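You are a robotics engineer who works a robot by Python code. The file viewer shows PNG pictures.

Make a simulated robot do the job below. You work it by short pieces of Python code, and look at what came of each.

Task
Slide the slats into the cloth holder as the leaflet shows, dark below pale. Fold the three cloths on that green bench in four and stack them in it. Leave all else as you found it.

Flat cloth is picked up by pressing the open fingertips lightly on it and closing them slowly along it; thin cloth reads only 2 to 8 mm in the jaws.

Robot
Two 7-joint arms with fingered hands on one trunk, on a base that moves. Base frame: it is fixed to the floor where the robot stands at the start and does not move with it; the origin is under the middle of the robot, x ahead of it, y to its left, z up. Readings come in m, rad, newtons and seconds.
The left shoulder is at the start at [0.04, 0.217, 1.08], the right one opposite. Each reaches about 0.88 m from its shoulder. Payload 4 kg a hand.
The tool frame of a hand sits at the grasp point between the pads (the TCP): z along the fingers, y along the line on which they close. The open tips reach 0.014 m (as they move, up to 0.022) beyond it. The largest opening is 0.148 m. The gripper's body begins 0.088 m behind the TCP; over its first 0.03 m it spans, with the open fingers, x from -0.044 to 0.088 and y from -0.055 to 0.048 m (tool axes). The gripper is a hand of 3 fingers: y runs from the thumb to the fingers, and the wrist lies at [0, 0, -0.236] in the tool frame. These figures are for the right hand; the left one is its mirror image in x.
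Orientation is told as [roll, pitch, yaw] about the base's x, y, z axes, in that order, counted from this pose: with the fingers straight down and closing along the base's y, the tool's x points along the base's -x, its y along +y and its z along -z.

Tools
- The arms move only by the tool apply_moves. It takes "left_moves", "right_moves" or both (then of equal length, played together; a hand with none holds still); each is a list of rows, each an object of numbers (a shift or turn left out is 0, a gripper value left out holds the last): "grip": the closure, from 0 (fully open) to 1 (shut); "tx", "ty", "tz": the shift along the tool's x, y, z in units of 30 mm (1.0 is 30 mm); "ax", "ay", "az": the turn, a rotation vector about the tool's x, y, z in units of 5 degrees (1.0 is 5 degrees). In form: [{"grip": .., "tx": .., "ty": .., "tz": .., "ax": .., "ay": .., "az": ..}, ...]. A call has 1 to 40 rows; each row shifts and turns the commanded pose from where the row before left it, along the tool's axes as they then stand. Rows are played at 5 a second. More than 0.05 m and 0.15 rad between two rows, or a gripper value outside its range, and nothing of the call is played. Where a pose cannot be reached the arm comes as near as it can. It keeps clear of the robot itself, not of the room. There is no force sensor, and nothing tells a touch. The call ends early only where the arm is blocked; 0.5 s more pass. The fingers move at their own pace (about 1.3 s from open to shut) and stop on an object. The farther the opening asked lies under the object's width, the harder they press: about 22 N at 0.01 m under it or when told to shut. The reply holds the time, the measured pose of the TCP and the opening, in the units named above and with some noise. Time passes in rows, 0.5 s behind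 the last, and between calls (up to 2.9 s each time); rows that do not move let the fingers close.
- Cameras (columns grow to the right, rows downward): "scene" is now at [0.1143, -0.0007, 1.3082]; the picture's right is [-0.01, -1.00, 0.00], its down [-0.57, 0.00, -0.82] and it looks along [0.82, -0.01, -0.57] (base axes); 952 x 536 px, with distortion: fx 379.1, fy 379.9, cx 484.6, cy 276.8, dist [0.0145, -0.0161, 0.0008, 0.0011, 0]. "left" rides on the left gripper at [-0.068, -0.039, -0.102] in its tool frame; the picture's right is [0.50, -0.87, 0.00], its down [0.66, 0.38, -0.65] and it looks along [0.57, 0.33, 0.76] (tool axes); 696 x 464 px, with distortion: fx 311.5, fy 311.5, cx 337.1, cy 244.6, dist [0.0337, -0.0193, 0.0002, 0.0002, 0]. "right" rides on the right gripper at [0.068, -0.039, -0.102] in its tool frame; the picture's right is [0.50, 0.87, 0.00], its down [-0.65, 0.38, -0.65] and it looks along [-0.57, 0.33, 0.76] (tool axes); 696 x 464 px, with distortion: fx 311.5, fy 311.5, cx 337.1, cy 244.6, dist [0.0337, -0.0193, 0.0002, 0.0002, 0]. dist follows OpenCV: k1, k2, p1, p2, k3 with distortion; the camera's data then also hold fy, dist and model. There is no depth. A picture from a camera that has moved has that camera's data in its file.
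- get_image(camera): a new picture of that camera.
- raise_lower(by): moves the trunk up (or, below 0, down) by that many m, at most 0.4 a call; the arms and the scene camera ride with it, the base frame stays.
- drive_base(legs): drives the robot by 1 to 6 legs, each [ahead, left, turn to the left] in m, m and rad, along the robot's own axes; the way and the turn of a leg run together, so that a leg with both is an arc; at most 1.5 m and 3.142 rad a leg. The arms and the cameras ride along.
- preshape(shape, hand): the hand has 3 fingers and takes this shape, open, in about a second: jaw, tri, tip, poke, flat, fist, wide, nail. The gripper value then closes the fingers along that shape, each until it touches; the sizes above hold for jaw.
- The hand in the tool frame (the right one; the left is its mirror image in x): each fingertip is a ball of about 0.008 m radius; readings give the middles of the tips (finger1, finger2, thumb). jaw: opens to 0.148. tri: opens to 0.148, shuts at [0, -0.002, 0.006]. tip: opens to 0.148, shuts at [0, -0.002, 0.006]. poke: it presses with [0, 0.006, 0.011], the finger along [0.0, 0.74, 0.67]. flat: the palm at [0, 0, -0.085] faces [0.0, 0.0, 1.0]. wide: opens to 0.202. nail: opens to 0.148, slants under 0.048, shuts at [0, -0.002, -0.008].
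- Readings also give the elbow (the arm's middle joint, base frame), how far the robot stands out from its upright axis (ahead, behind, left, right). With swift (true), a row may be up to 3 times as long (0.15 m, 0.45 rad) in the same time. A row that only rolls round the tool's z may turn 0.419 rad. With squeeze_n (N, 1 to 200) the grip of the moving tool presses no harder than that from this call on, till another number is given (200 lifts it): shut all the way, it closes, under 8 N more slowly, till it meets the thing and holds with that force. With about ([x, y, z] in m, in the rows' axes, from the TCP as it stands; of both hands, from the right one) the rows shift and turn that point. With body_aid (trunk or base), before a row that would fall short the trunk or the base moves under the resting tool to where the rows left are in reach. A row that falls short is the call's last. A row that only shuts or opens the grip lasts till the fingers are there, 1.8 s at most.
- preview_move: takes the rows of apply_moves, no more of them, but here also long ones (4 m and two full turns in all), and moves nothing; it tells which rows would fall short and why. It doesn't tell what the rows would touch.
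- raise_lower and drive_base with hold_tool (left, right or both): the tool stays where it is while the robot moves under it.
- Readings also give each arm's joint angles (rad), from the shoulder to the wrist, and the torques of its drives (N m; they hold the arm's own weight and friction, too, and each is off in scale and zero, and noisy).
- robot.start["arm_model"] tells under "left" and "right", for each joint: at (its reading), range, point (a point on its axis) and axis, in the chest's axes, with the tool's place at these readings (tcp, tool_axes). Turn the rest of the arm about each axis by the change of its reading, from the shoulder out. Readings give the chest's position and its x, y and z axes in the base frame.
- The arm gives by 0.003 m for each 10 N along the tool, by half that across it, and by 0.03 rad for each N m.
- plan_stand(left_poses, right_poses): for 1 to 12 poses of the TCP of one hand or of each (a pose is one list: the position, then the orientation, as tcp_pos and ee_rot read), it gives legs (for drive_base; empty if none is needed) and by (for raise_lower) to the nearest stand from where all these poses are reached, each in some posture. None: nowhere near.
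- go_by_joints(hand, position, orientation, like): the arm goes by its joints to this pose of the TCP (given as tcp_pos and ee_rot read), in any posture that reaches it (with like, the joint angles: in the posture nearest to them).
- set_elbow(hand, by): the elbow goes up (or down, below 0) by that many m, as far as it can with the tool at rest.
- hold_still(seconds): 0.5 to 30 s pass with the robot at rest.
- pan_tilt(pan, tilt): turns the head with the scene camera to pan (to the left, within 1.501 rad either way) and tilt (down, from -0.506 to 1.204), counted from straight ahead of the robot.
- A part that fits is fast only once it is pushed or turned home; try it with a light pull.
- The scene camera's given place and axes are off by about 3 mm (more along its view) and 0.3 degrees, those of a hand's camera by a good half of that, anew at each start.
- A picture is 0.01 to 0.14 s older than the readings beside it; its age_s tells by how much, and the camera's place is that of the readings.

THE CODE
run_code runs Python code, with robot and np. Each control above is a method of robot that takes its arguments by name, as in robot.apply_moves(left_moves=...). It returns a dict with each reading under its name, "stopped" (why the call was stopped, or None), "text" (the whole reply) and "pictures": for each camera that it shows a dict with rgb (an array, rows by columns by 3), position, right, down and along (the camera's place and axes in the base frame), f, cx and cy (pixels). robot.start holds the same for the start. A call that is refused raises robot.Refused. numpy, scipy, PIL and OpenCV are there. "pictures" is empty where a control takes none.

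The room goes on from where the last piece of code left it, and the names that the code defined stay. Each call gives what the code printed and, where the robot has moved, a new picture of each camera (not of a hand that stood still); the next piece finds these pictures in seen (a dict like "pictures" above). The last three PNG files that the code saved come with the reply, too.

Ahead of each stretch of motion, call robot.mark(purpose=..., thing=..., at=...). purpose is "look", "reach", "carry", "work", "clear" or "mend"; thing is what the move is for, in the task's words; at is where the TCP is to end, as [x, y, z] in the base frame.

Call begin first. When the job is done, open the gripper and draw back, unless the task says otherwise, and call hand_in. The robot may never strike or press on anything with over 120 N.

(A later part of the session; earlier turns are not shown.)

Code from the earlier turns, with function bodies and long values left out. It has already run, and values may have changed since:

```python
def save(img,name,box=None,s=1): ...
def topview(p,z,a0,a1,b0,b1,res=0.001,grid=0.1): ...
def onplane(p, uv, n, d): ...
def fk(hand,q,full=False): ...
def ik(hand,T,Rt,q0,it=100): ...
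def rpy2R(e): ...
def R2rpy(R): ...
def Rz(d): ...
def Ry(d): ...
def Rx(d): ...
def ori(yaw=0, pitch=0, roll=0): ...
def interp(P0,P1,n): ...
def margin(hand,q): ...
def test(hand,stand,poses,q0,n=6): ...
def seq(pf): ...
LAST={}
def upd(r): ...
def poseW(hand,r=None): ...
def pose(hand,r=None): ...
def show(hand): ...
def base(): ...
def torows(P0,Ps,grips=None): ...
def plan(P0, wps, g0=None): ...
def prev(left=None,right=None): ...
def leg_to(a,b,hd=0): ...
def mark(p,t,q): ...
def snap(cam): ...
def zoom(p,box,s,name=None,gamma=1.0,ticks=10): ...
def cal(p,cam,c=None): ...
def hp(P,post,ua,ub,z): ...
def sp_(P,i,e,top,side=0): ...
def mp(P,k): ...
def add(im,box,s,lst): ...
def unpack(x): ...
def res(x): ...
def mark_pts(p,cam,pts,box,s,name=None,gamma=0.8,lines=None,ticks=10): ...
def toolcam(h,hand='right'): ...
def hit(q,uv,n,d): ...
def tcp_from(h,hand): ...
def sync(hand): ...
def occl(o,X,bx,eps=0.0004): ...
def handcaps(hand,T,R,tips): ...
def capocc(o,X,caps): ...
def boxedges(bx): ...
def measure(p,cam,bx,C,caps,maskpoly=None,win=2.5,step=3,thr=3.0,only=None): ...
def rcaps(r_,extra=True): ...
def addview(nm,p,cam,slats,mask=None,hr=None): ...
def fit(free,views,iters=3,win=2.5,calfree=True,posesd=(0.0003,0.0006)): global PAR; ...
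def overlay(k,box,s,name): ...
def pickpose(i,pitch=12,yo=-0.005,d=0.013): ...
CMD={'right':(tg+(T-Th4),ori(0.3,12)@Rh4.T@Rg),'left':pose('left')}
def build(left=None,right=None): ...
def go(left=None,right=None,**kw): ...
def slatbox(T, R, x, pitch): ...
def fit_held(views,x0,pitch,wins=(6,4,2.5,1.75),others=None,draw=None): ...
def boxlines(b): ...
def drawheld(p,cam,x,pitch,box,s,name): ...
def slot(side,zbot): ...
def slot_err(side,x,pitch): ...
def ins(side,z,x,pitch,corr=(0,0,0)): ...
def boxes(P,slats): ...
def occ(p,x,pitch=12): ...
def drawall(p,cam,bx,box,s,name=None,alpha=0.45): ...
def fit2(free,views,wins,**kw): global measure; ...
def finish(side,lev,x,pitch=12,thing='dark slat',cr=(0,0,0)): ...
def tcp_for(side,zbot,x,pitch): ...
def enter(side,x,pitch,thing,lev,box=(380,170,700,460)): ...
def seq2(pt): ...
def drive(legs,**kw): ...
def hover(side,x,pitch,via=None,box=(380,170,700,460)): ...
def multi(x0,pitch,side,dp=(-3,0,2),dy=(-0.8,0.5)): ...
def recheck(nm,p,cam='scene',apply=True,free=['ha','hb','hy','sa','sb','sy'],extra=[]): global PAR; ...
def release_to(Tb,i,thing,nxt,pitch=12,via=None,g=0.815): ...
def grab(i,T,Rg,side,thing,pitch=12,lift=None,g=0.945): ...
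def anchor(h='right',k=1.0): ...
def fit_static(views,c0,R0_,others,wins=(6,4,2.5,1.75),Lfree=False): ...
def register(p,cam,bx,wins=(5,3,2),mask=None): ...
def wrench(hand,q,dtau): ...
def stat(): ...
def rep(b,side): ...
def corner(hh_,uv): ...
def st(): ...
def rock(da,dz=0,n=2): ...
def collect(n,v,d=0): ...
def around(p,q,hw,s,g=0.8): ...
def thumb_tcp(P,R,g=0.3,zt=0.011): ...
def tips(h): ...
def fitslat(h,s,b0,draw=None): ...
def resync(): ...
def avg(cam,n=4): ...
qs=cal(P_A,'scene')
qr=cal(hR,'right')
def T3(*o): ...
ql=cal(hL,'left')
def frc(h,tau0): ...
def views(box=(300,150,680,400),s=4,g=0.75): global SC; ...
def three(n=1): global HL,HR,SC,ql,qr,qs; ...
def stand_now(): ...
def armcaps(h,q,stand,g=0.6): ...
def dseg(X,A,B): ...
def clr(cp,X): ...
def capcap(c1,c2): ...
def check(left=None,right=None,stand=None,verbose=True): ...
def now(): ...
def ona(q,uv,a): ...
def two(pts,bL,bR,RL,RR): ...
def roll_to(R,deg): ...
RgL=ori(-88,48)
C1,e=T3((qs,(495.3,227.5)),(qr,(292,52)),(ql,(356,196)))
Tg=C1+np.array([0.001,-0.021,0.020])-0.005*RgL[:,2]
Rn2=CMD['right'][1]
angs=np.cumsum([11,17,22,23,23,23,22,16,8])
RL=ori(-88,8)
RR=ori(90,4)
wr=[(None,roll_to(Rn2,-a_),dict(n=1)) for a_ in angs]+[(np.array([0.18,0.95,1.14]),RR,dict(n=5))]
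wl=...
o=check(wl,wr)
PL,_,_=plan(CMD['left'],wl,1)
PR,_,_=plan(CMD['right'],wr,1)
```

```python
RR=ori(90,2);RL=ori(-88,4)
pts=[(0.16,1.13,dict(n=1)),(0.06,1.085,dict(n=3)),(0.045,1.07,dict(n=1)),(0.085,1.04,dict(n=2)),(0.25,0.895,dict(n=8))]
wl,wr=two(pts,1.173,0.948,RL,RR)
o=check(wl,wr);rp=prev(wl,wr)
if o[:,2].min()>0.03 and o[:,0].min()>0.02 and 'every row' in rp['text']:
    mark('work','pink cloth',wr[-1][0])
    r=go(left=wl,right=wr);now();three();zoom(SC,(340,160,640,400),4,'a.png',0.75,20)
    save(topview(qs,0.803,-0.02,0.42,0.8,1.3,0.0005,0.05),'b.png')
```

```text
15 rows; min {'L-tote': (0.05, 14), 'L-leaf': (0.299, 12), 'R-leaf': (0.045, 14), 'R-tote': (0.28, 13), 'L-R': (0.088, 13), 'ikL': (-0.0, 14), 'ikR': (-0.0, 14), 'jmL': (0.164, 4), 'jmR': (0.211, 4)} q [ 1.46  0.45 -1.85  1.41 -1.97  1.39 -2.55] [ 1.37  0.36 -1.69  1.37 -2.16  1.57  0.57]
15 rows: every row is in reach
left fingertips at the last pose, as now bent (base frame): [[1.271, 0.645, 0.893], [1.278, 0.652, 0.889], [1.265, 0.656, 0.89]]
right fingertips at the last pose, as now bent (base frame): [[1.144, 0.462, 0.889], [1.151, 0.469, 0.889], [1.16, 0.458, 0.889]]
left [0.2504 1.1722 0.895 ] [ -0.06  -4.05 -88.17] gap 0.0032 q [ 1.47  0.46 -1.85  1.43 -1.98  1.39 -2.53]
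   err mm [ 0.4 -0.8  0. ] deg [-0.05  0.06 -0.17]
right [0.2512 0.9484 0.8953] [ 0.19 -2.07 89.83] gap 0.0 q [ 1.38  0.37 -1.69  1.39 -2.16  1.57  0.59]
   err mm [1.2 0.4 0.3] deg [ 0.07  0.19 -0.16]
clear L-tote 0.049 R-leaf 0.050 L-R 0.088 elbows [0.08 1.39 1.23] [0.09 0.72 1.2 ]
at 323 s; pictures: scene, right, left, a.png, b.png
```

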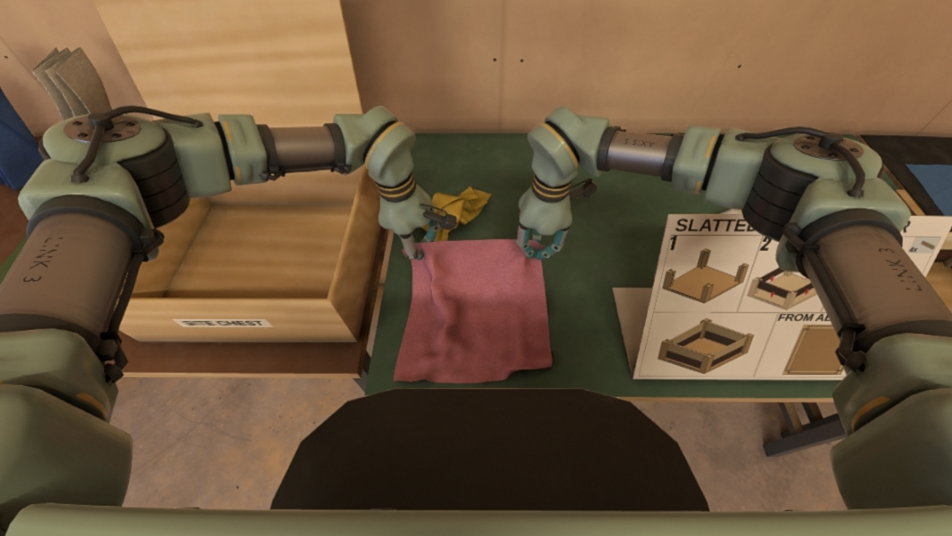

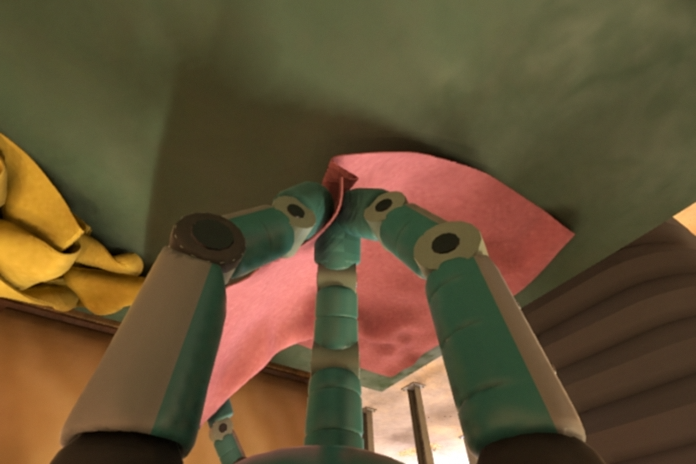

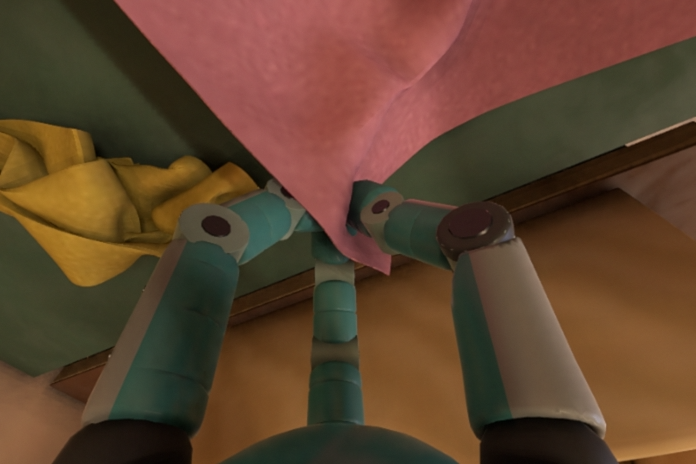

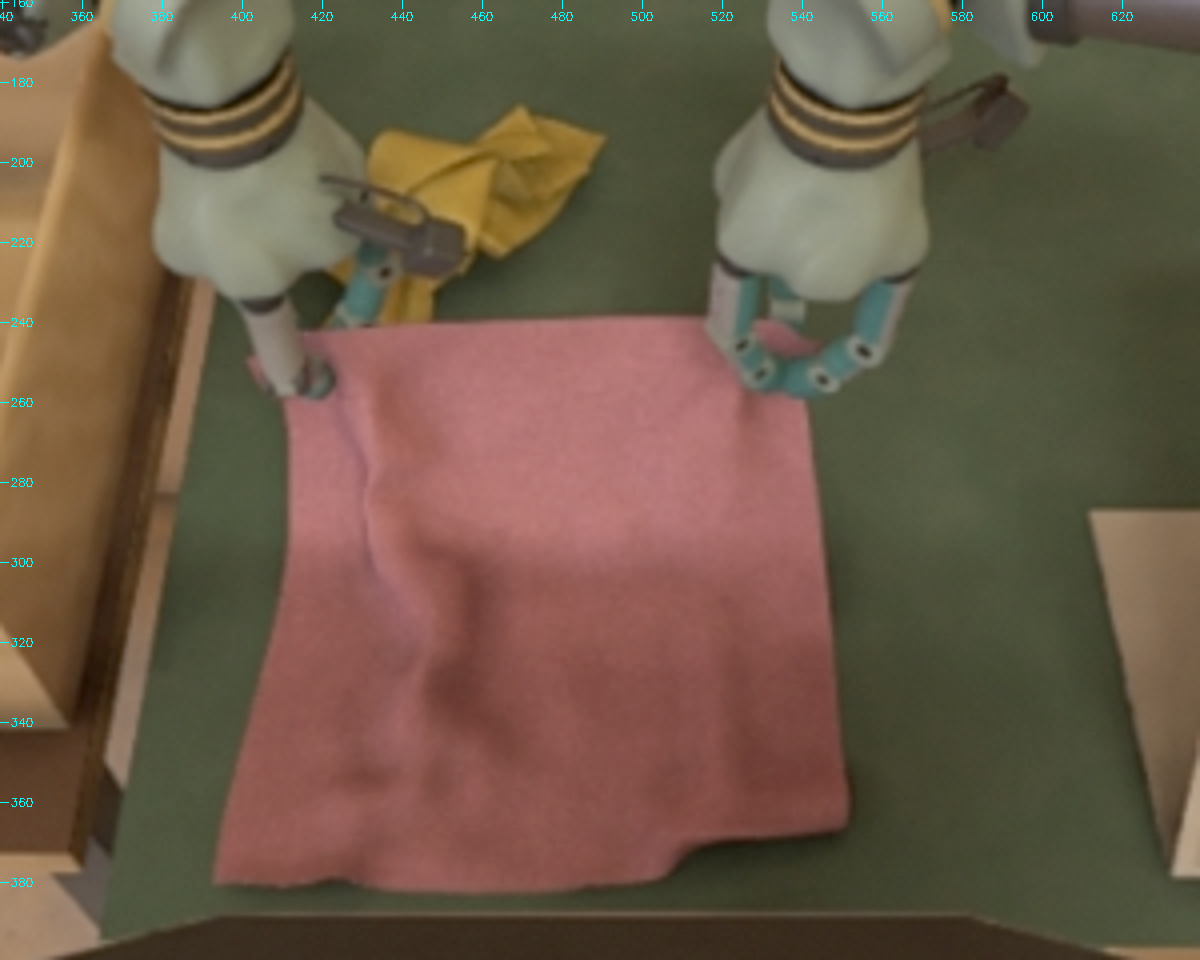

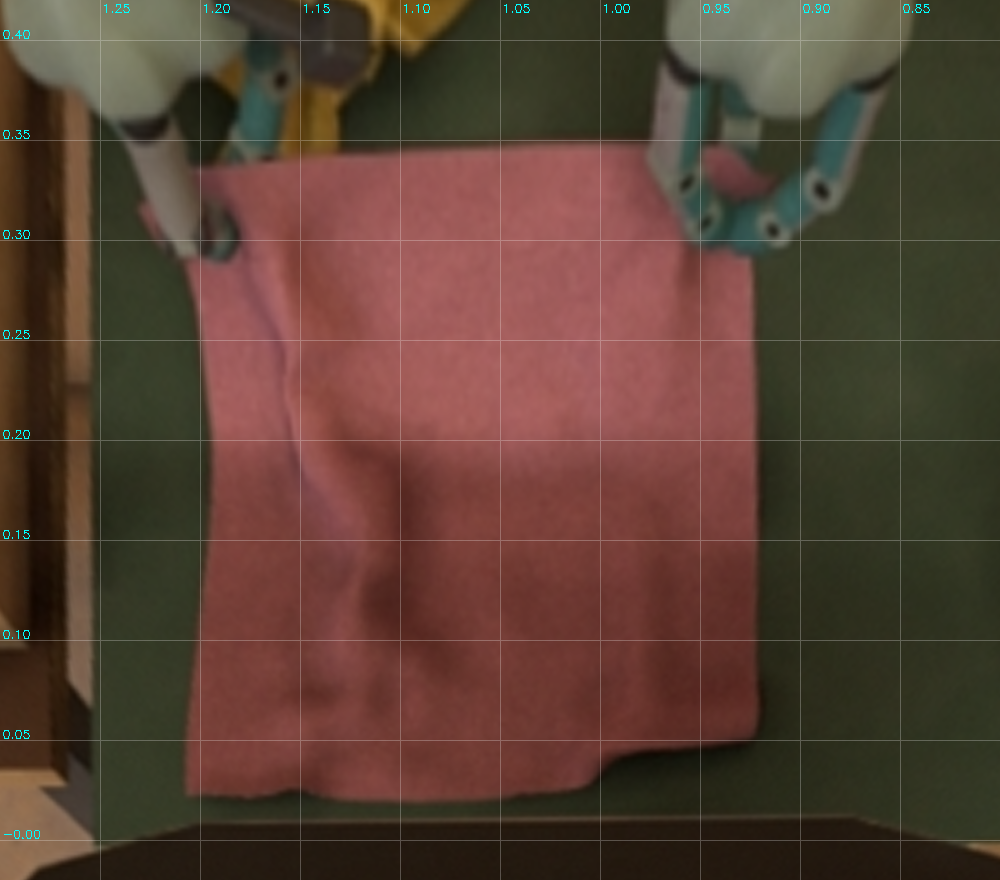

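```python
pts=[(0.285,0.935,dict(n=5))]
wl,wr=two(pts,1.178,0.947,RL,RR)
o=check(wl,wr)
def look2(box=(340,160,640,400)):
    now();three();zoom(SC,box,4,'a.png',0.75,20)
    save((255*(topview(qs,0.803,-0.02,0.42,0.8,1.3,0.0005,0.05)/255.)**0.75).astype(np.uint8),'b.png')
r=go(left=wl,right=wr);look2()
```

```text
5 rows; min {'L-tote': (0.047, 2), 'L-leaf': (0.305, 0), 'R-leaf': (0.051, 0), 'R-tote': (0.28, 0), 'L-R': (0.089, 0), 'ikL': (-0.0, 4), 'ikR': (-0.0, 4), 'jmL': (0.307, 4), 'jmR': (0.715, 0)} q [ 1.52  0.41 -1.84  1.26 -1.89  1.46 -2.7 ] [ 1.44  0.32 -1.69  1.23 -2.09  1.63  0.44]
left [0.2856 1.1758 0.9345] [ -0.02  -4.05 -88.04] gap 0.0032 q [ 1.54  0.41 -1.84  1.29 -1.9   1.46 -2.68]
   err mm [ 0.6 -2.2 -0.5] deg [-0.05  0.01 -0.04]
right [0.284  0.9468 0.9349] [ 0.25 -2.11 89.81] gap 0.0 q [ 1.46  0.33 -1.68  1.25 -2.1   1.63  0.46]
   err mm [-1.  -0.2 -0.1] deg [ 0.11  0.25 -0.18]
clear L-tote 0.052 R-leaf 0.080 L-R 0.093 elbows [0.08 1.38 1.25] [0.09 0.73 1.23]
at 332 s; pictures: scene, right, left, a.png, b.png
```

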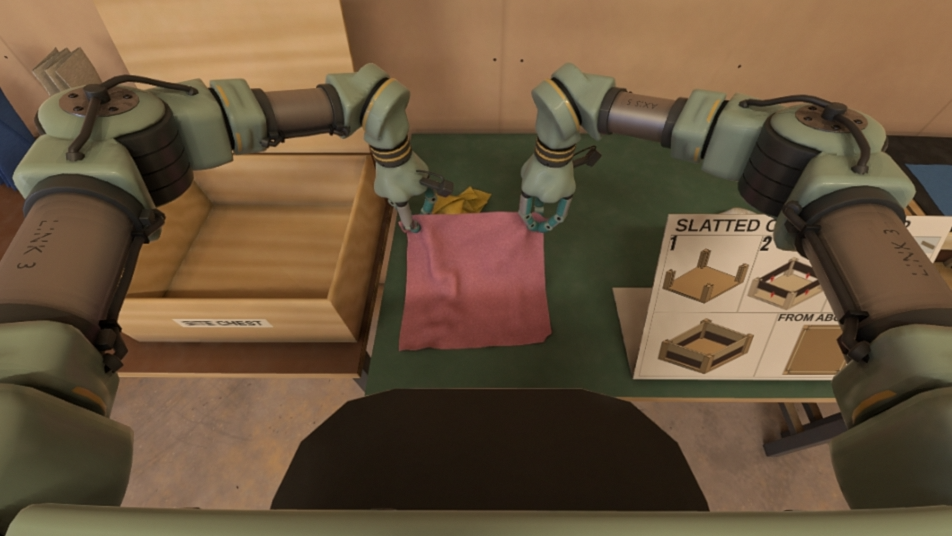

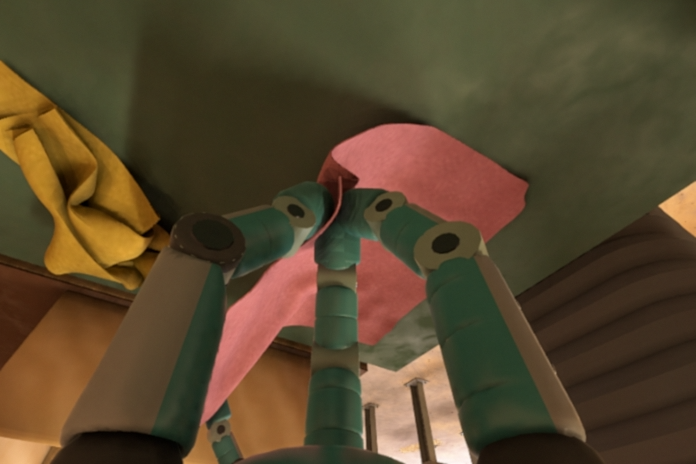

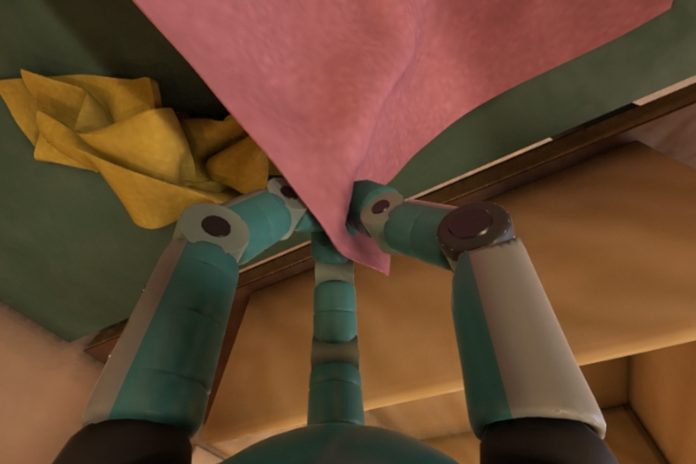

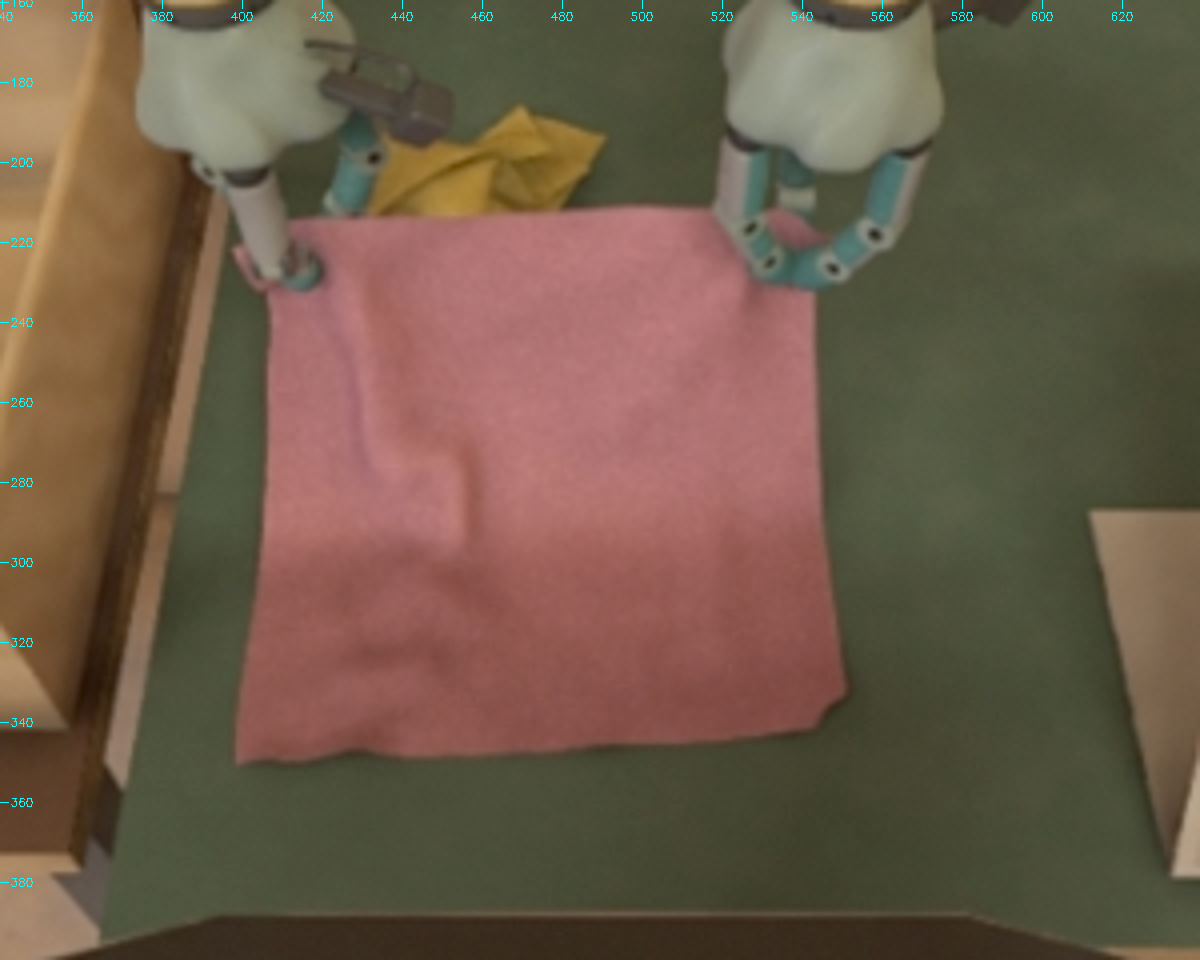

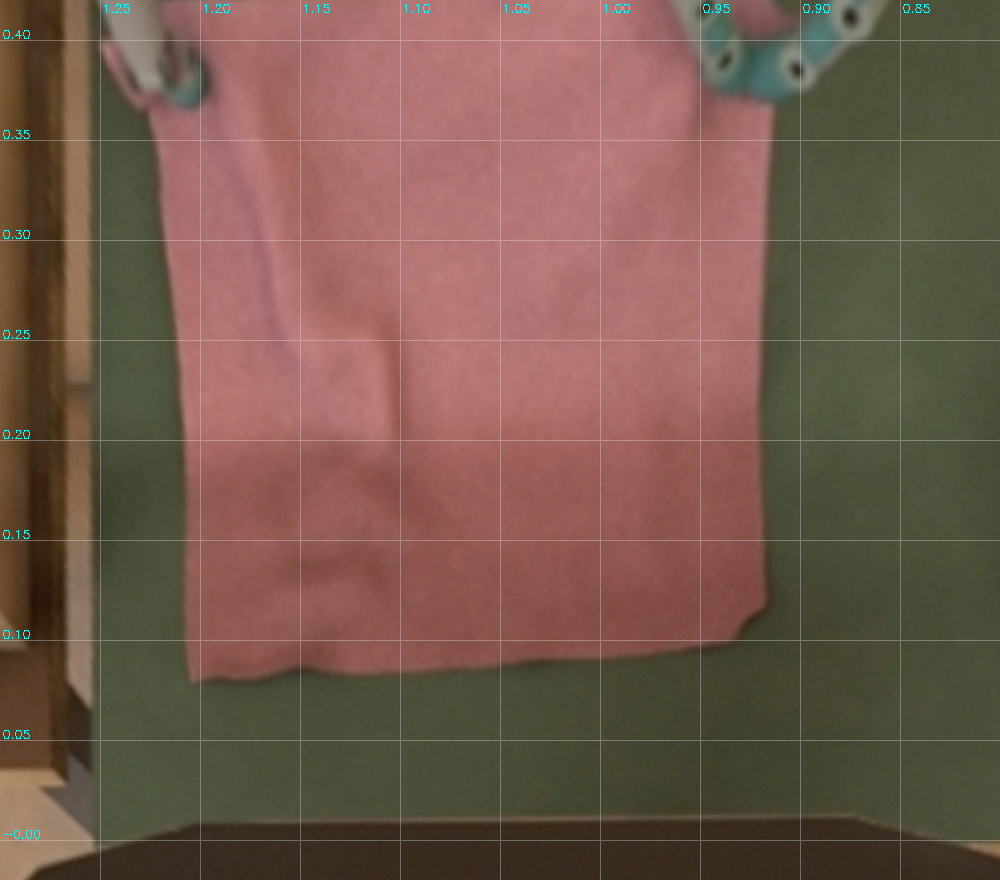

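```python
def tilt(R,deg): return Ry(-deg)@R   # fingers lean away from the robot (+a)
wl=[(np.array([0.225,1.178,0.915]),tilt(RL,6),dict(n=3)),(np.array([0.16,1.178,0.875]),tilt(RL,16),dict(n=3)),(np.array([0.100,1.177,0.830]),tilt(RL,25),dict(n=4))]
wr=[(np.array([0.235,0.947,0.915]),tilt(RR,6),dict(n=3)),(np.array([0.175,0.947,0.875]),tilt(RR,16),dict(n=3)),(np.array([0.117,0.946,0.830]),tilt(RR,25),dict(n=4))]
o=check(wl,wr);rp=prev(wl,wr)
if o[:,2].min()>0.03 and o[:,0].min()>0.02 and 'every row' in rp['text']:
    mark('work','pink cloth',wr[-1][0])
    r=go(left=wl,right=wr);look2()
```

```text
10 rows; min {'L-tote': (0.014, 9), 'L-leaf': (0.304, 3), 'R-leaf': (0.049, 6), 'R-tote': (0.275, 9), 'L-R': (0.094, 0), 'ikL': (-0.06, 9), 'ikR': (-0.022, 9), 'jmL': (0.04, 7), 'jmR': (0.036, 8)} q [ 1.56  0.56 -2.32  2.18 -2.82  1.29 -1.45] [ 1.63  0.14 -2.53  2.07 -2.79  1.15  2.08]
10 rows: left hand would fall short: row 9, 10 (row 9: joint 5 at its end (1 is at the shoulder); short by 0.014 m and 0.035 rad; another posture of the arm reaches the last pose; with body_aid the robot looks for a place from which the rows are in reach)
right hand would fall short: row 10 (row 10: joint 3, 5 at its end (1 is at the shoulder); short by 0.011 m and 0.035 rad; another posture of the arm reaches the last pose; with body_aid the robot looks for a place from which the rows are in reach)
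left fingertips at the last pose, as now bent (base frame): [[1.148, 0.729, 0.828], [1.156, 0.736, 0.826], [1.144, 0.74, 0.821]]
right fingertips at the last pose, as now bent (base frame): [[1.035, 0.531, 0.822], [1.041, 0.538, 0.823], [1.049, 0.528, 0.828]]
at 336 s; pictures: scene
```

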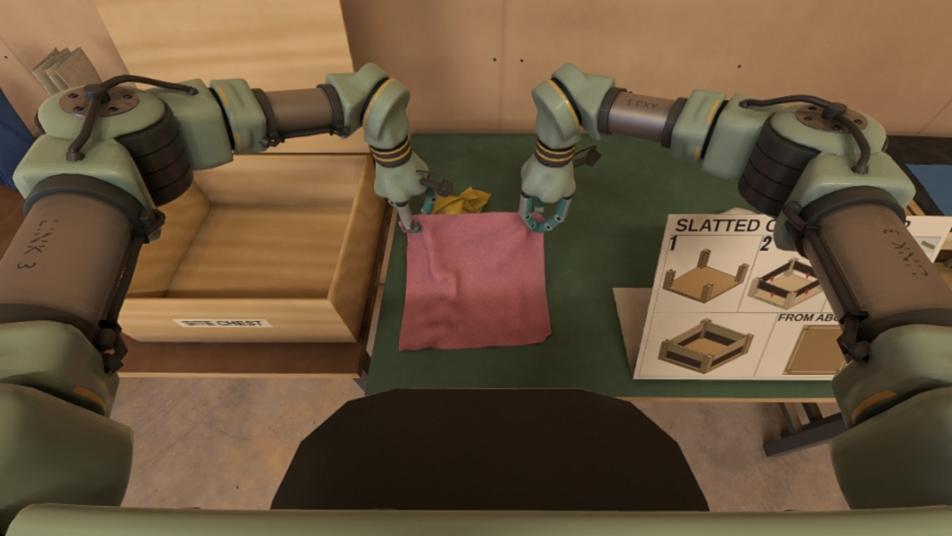

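```python
def foldback(tl):
    wl=[(np.array([0.225,1.178,0.915]),tilt(RL,tl*.25),dict(n=3)),(np.array([0.16,1.178,0.875]),tilt(RL,tl*.65),dict(n=3)),(np.array([0.100,1.177,0.830]),tilt(RL,tl),dict(n=4))]
    wr=[(np.array([0.235,0.947,0.915]),tilt(RR,tl*.25),dict(n=3)),(np.array([0.175,0.947,0.875]),tilt(RR,tl*.65),dict(n=3)),(np.array([0.117,0.946,0.830]),tilt(RR,tl),dict(n=4))]
    return wl,wr
s0_=stand_now()
for tl,da,dz in[(10,0,0),(15,0,0),(25,-0.06,0),(25,0,-0.08),(25,-0.05,-0.06),(25,-0.08,-0.08),(20,0,-0.06)]:
    print(tl,da,dz,end=' ');wl,wr=foldback(tl);o=check(wl,wr,stand=(s0_[0]+da,s0_[1],s0_[2]+dz,s0_[3]))
```

```text
10 0 0 10 rows; min {'L-tote': (0.043, 8), 'L-leaf': (0.304, 3), 'R-leaf': (0.041, 7), 'R-tote': (0.281, 3), 'L-R': (0.094, 0), 'ikL': (-0.0, 3), 'ikR': (-0.0, 3), 'jmL': (0.221, 9), 'jmR': (0.18, 9)} q [ 1.31  0.62 -2.    2.08 -2.64  1.34 -1.82] [ 1.2   0.51 -1.83  1.98 -2.68  1.54  1.18]
15 0 0 10 rows; min {'L-tote': (0.043, 8), 'L-leaf': (0.304, 3), 'R-leaf': (0.044, 6), 'R-tote': (0.281, 5), 'L-R': (0.094, 0), 'ikL': (-0.0, 3), 'ikR': (-0.0, 3), 'jmL': (0.057, 9), 'jmR': (0.04, 9)} q [ 1.29  0.62 -2.03  2.13 -2.81  1.38 -1.74] [ 1.2   0.51 -1.87  2.04 -2.82  1.56  1.26]
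25 -0.06 0 10 rows; min {'L-tote': (0.028, 9), 'L-leaf': (0.304, 3), 'R-leaf': (0.062, 9), 'R-tote': (0.281, 4), 'L-R': (0.094, 0), 'ikL': (-0.027, 9), 'ikR': (-0.0, 8), 'jmL': (0.023, 9), 'jmR': (0.041, 9)} q [ 1.65  0.38 -2.54  2.01 -2.82  0.99 -1.18] [ 1.5   0.33 -2.31  1.94 -2.82  1.21  1.74]
25 0 -0.08 10 rows; min {'L-tote': (0.024, 9), 'L-leaf': (0.304, 3), 'R-leaf': (0.035, 5), 'R-tote': (0.281, 4), 'L-R': (0.094, 0), 'ikL': (-0.033, 9), 'ikR': (-0.0, 0), 'jmL': (0.059, 8), 'jmR': (0.05, 9)} q [ 1.71  0.56 -2.32  2.36 -2.8   1.38 -1.42] [ 1.8   0.2  -2.49  2.29 -2.81  1.24  2.1 ]
25 -0.05 -0.06 10 rows; min {'L-tote': (0.029, 9), 'L-leaf': (0.304, 3), 'R-leaf': (0.06, 3), 'R-tote': (0.281, 4), 'L-R': (0.094, 0), 'ikL': (-0.026, 9), 'ikR': (-0.0, 0), 'jmL': (0.026, 9), 'jmR': (0.049, 9)} q [ 1.8   0.4  -2.54  2.17 -2.75  1.03 -1.19] [ 1.48  0.45 -2.08  2.09 -2.81  1.46  1.49]
25 -0.08 -0.08 10 rows; min {'L-tote': (0.044, 7), 'L-leaf': (0.304, 3), 'R-leaf': (0.062, 9), 'R-tote': (0.281, 4), 'L-R': (0.094, 0), 'ikL': (-0.0, 1), 'ikR': (-0.0, 1), 'jmL': (0.055, 0), 'jmR': (0.067, 9)} q [ 1.48  0.63 -2.    2.12 -2.76  1.38 -1.78] [ 1.38  0.51 -1.84  2.02 -2.79  1.57  1.22]
20 0 -0.06 10 rows; min {'L-tote': (0.043, 7), 'L-leaf': (0.304, 3), 'R-leaf': (0.036, 6), 'R-tote': (0.281, 5), 'L-R': (0.094, 0), 'ikL': (-0.0, 0), 'ikR': (-0.0, 9), 'jmL': (0.037, 9), 'jmR': (0.072, 9)} q [ 1.61  0.53 -2.3   2.3  -2.83  1.31 -1.41] [ 1.47  0.46 -2.06  2.21 -2.79  1.53  1.51]
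at 336 s; pictures: none, as the robot has not moved
```

```python
wl,wr=foldback(11)
wl[-1]=(np.array([0.098,1.177,0.826]),)+wl[-1][1:];wr[-1]=(np.array([0.115,0.946,0.826]),)+wr[-1][1:]
o=check(wl,wr);rp=prev(wl,wr)
if o[:,2].min()>0.03 and o[:,0].min()>0.02 and 'every row' in rp['text']:
    mark('work','pink cloth',wr[-1][0])
    r=go(left=wl,right=wr);look2()
```

```text
10 rows; min {'L-tote': (0.043, 8), 'L-leaf': (0.304, 3), 'R-leaf': (0.041, 7), 'R-tote': (0.281, 3), 'L-R': (0.094, 0), 'ikL': (-0.0, 3), 'ikR': (-0.0, 3), 'jmL': (0.177, 9), 'jmR': (0.143, 9)} q [ 1.29  0.62 -2.01  2.09 -2.69  1.34 -1.8 ] [ 1.2   0.51 -1.84  1.99 -2.72  1.54  1.2 ]
10 rows: every row is in reach
left fingertips at the last pose, as now bent (base frame): [[1.145, 0.731, 0.824], [1.153, 0.738, 0.82], [1.14, 0.742, 0.819]]
right fingertips at the last pose, as now bent (base frame): [[1.031, 0.533, 0.819], [1.038, 0.54, 0.819], [1.046, 0.529, 0.822]]
left [0.0968 1.1771 0.8263] [ 11.03  -4.33 -88.88] gap 0.0032 q [ 1.3   0.62 -2.01  2.1  -2.7   1.36 -1.78]
   err mm [-1.2  0.1  0.3] deg [-0.03 -0.01 -0.08]
right [0.1156 0.9459 0.8279] [-10.98  -2.19  90.08] gap 0.0 q [ 1.2   0.51 -1.83  2.01 -2.73  1.56  1.21]
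   err mm [ 0.6 -0.1  1.9] deg [ 0.22  0.03 -0.3 ]
clear L-tote 0.046 R-leaf 0.048 L-R 0.098 elbows [0.03 1.45 1.17] [0.05 0.67 1.14]
at 345 s; pictures: scene, right, left, a.png, b.png
```

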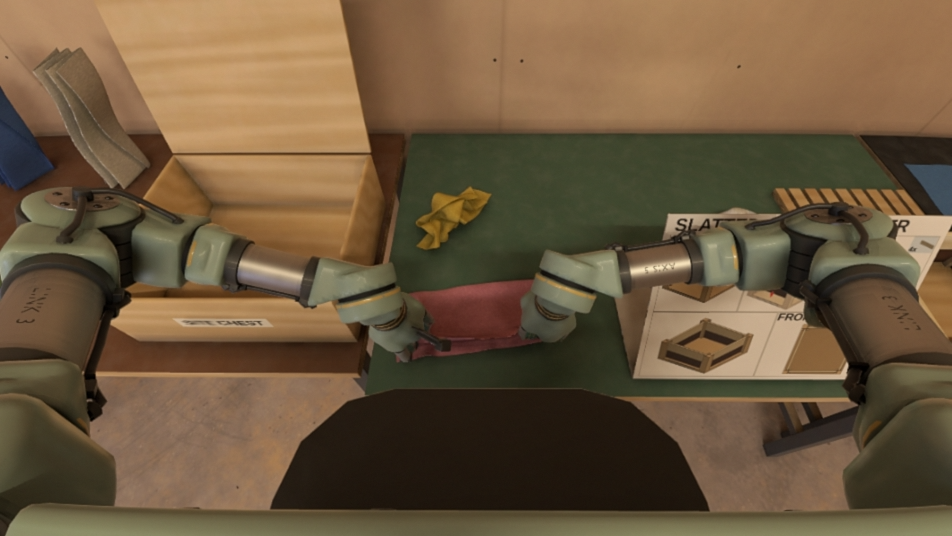

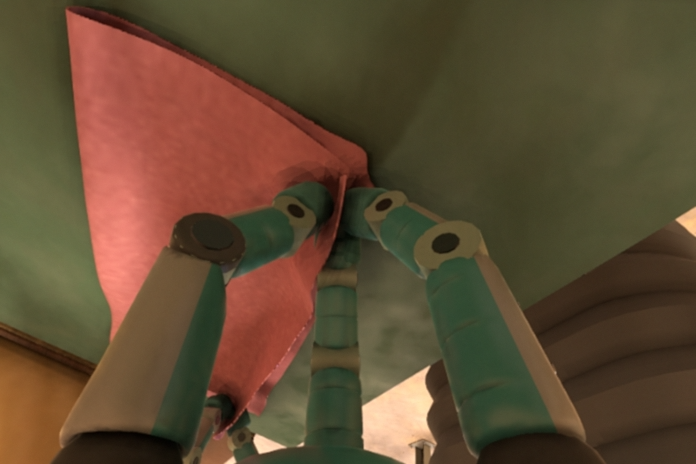

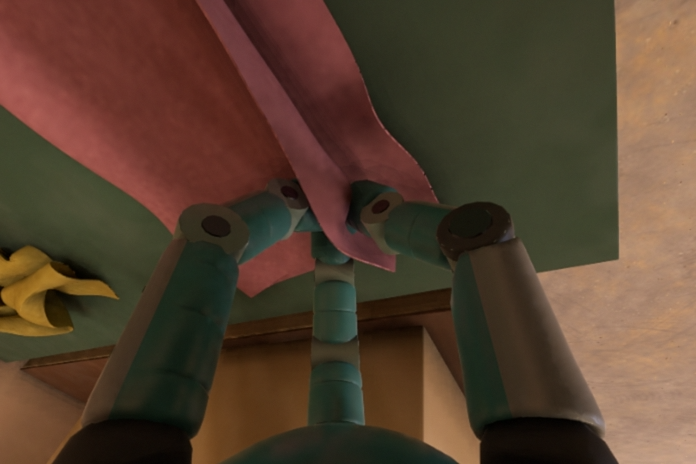

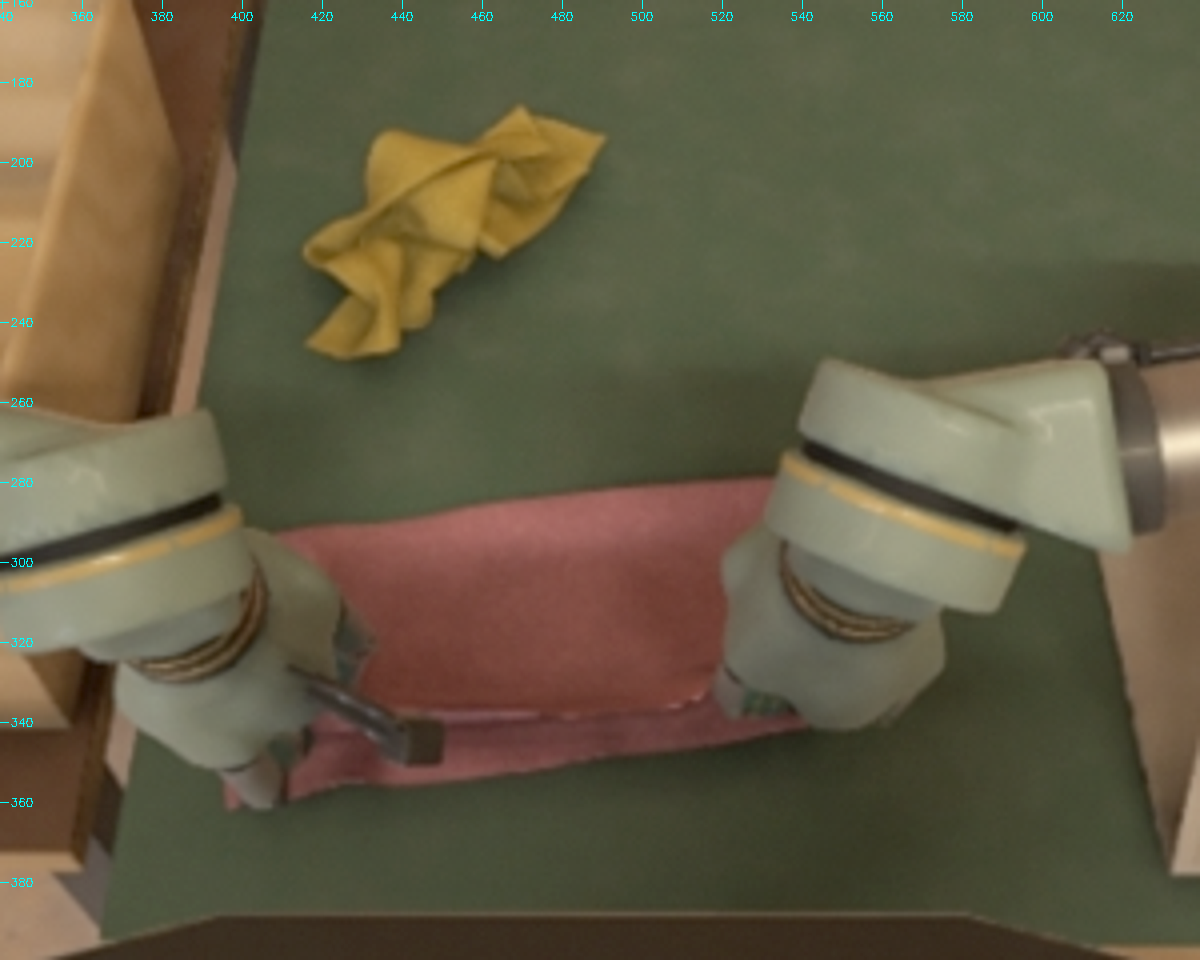

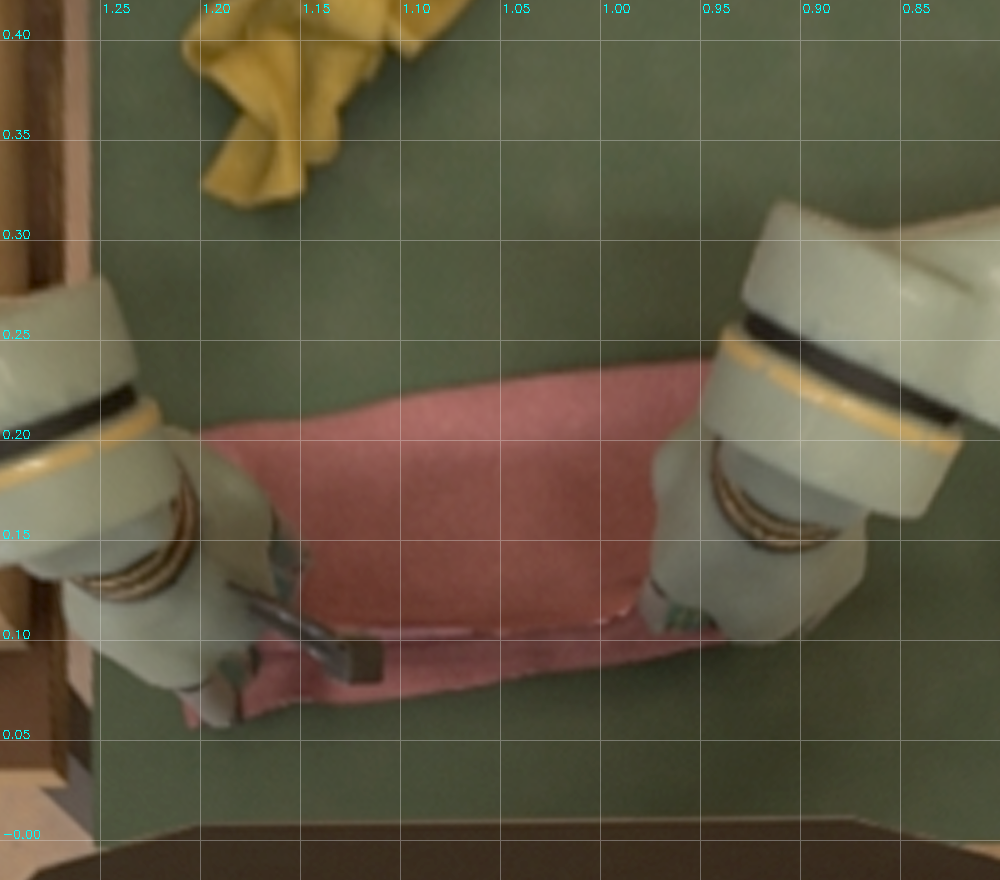

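```python
wl=[(np.array([0.077,1.177,0.829]),tilt(RL,10),dict(n=3))]
o=check(wl,None)
r=go(left=wl);look2()
```

```text
3 rows; min {'L-tote': (0.046, 1), 'L-leaf': (0.31, 0), 'R-leaf': (0.048, 0), 'R-tote': (0.282, 0), 'L-R': (0.1, 0), 'ikL': (-0.0, 2), 'ikR': (0.0, 0), 'jmL': (0.156, 2), 'jmR': (0.132, 0)} q [ 1.29  0.63 -2.02  2.14 -2.71  1.37 -1.77] [ 1.2   0.51 -1.83  2.01 -2.73  1.56  1.21]
left [0.0769 1.1757 0.8278] [  9.93  -4.31 -88.76] gap 0.0032 q [ 1.3   0.63 -2.02  2.16 -2.72  1.39 -1.76]
   err mm [-0.1 -1.3 -1.2] deg [-0.03  0.09 -0.04]
clear L-tote 0.047 R-leaf 0.048 L-R 0.105 elbows [0.03 1.45 1.17] [0.05 0.67 1.14]
at 353 s; pictures: scene, left, a.png, b.png
```

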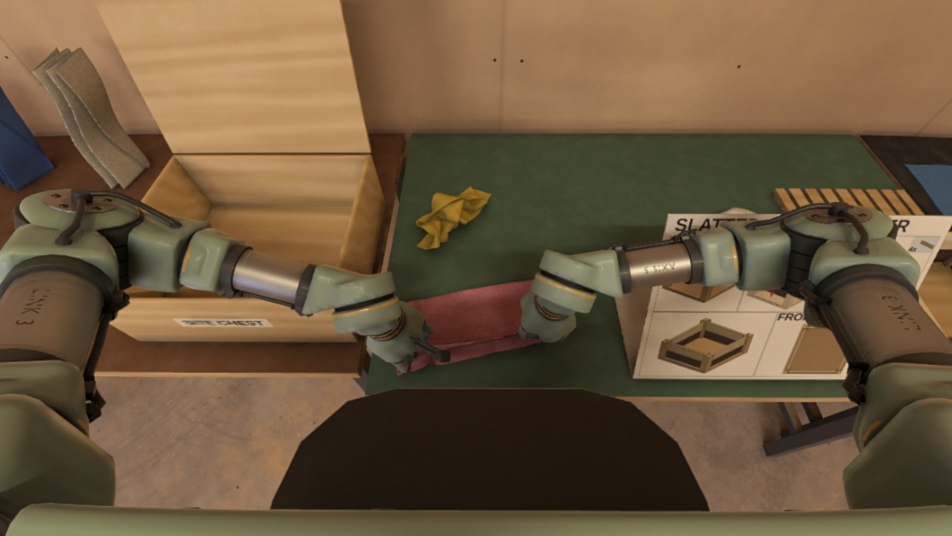

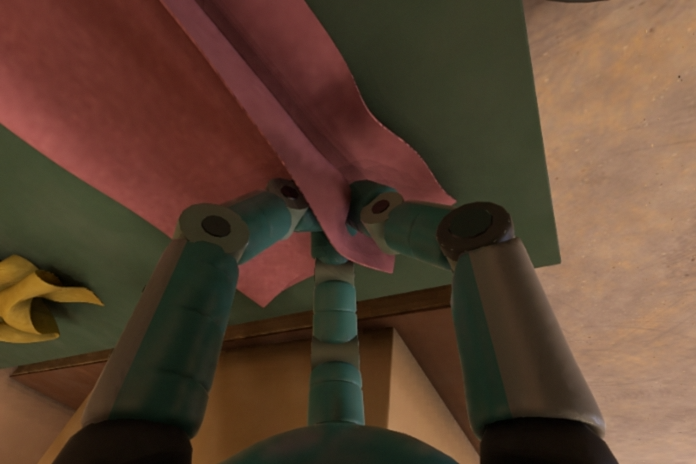

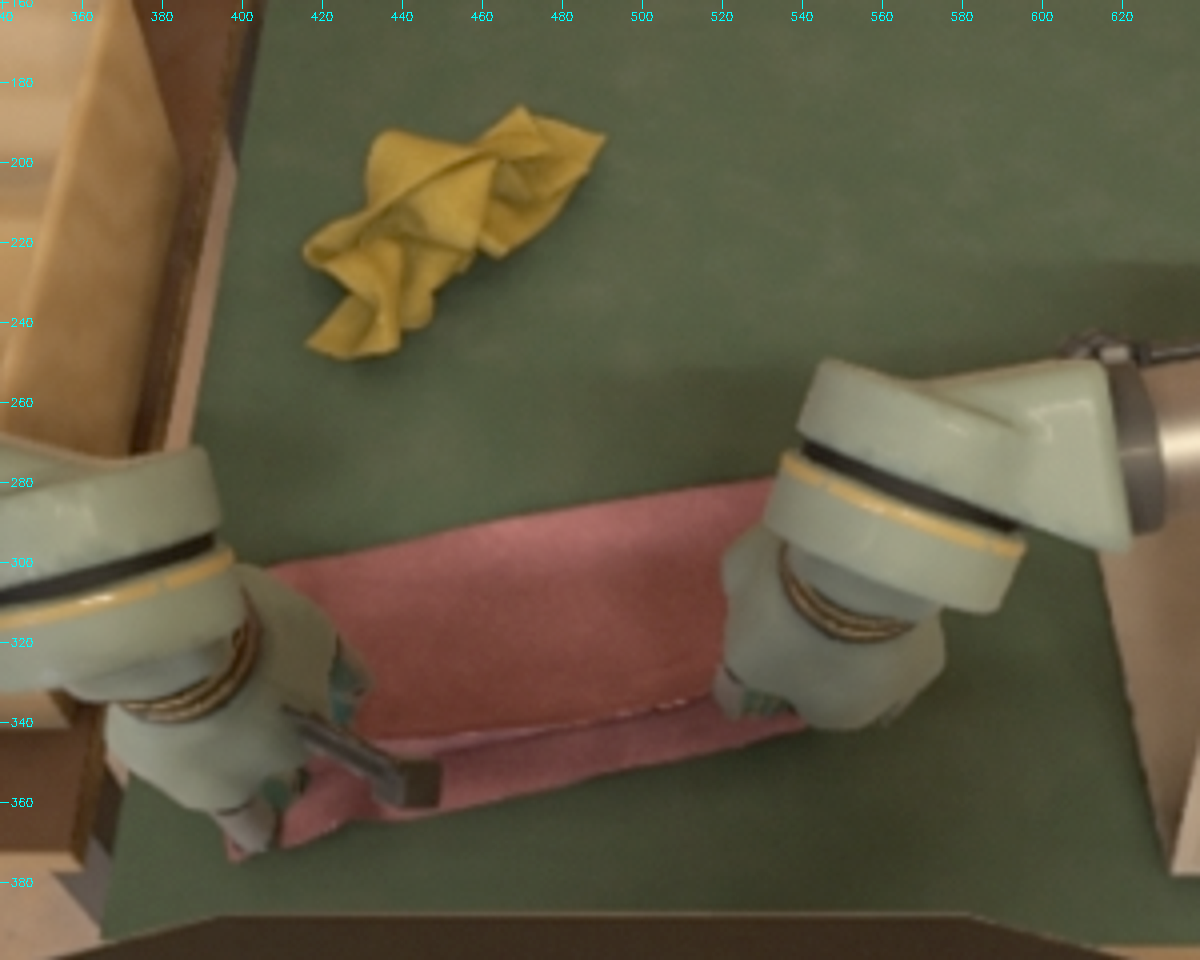

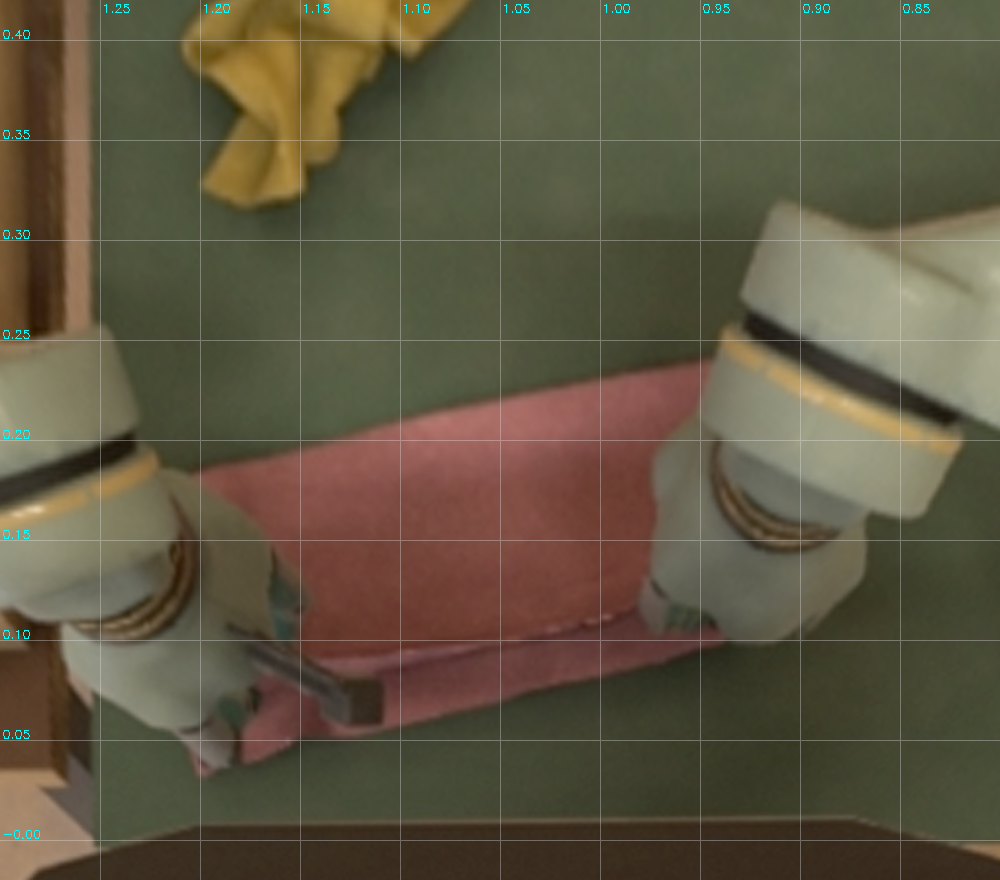

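```python
wl=[(np.array([0.10,1.18,0.885]),tilt(RL,6),dict(n=2)),(np.array([0.125,1.183,0.922]),tilt(RL,4),dict(n=2)),(np.array([0.10,1.18,0.90]),tilt(RL,5),dict(n=2)),(np.array([0.075,1.177,0.868]),tilt(RL,7),dict(n=2)),(np.array([0.059,1.175,0.829]),tilt(RL,9),dict(n=2))]
o=check(wl,None);rp=prev(wl,None)
mark('mend','pink cloth',wl[-1][0])
if 'every row' in rp['text']: r=go(left=wl);look2()
```

```text
10 rows; min {'L-tote': (0.041, 3), 'L-leaf': (0.314, 9), 'R-leaf': (0.048, 0), 'R-tote': (0.283, 0), 'L-R': (0.093, 3), 'ikL': (-0.0, 0), 'ikR': (0.0, 0), 'jmL': (0.137, 9), 'jmR': (0.134, 0)} q [ 1.3   0.62 -2.05  2.19 -2.73  1.39 -1.72] [ 1.2   0.51 -1.83  2.01 -2.73  1.56  1.21]
10 rows: every row is in reach
left fingertips at the last pose, as now bent (base frame): [[1.111, 0.75, 0.827], [1.119, 0.757, 0.823], [1.106, 0.761, 0.822]]
left [0.0587 1.173  0.8307] [  9.1   -4.14 -88.6 ] gap 0.0032 q [ 1.3   0.62 -2.05  2.21 -2.74  1.41 -1.71]
   err mm [-0.3 -2.   1.7] deg [ 0.13 -0.08  0.05]
clear L-tote 0.055 R-leaf 0.048 L-R 0.110 elbows [0.04 1.44 1.17] [0.05 0.67 1.14]
at 361 s; pictures: scene, left, a.png, b.png
```

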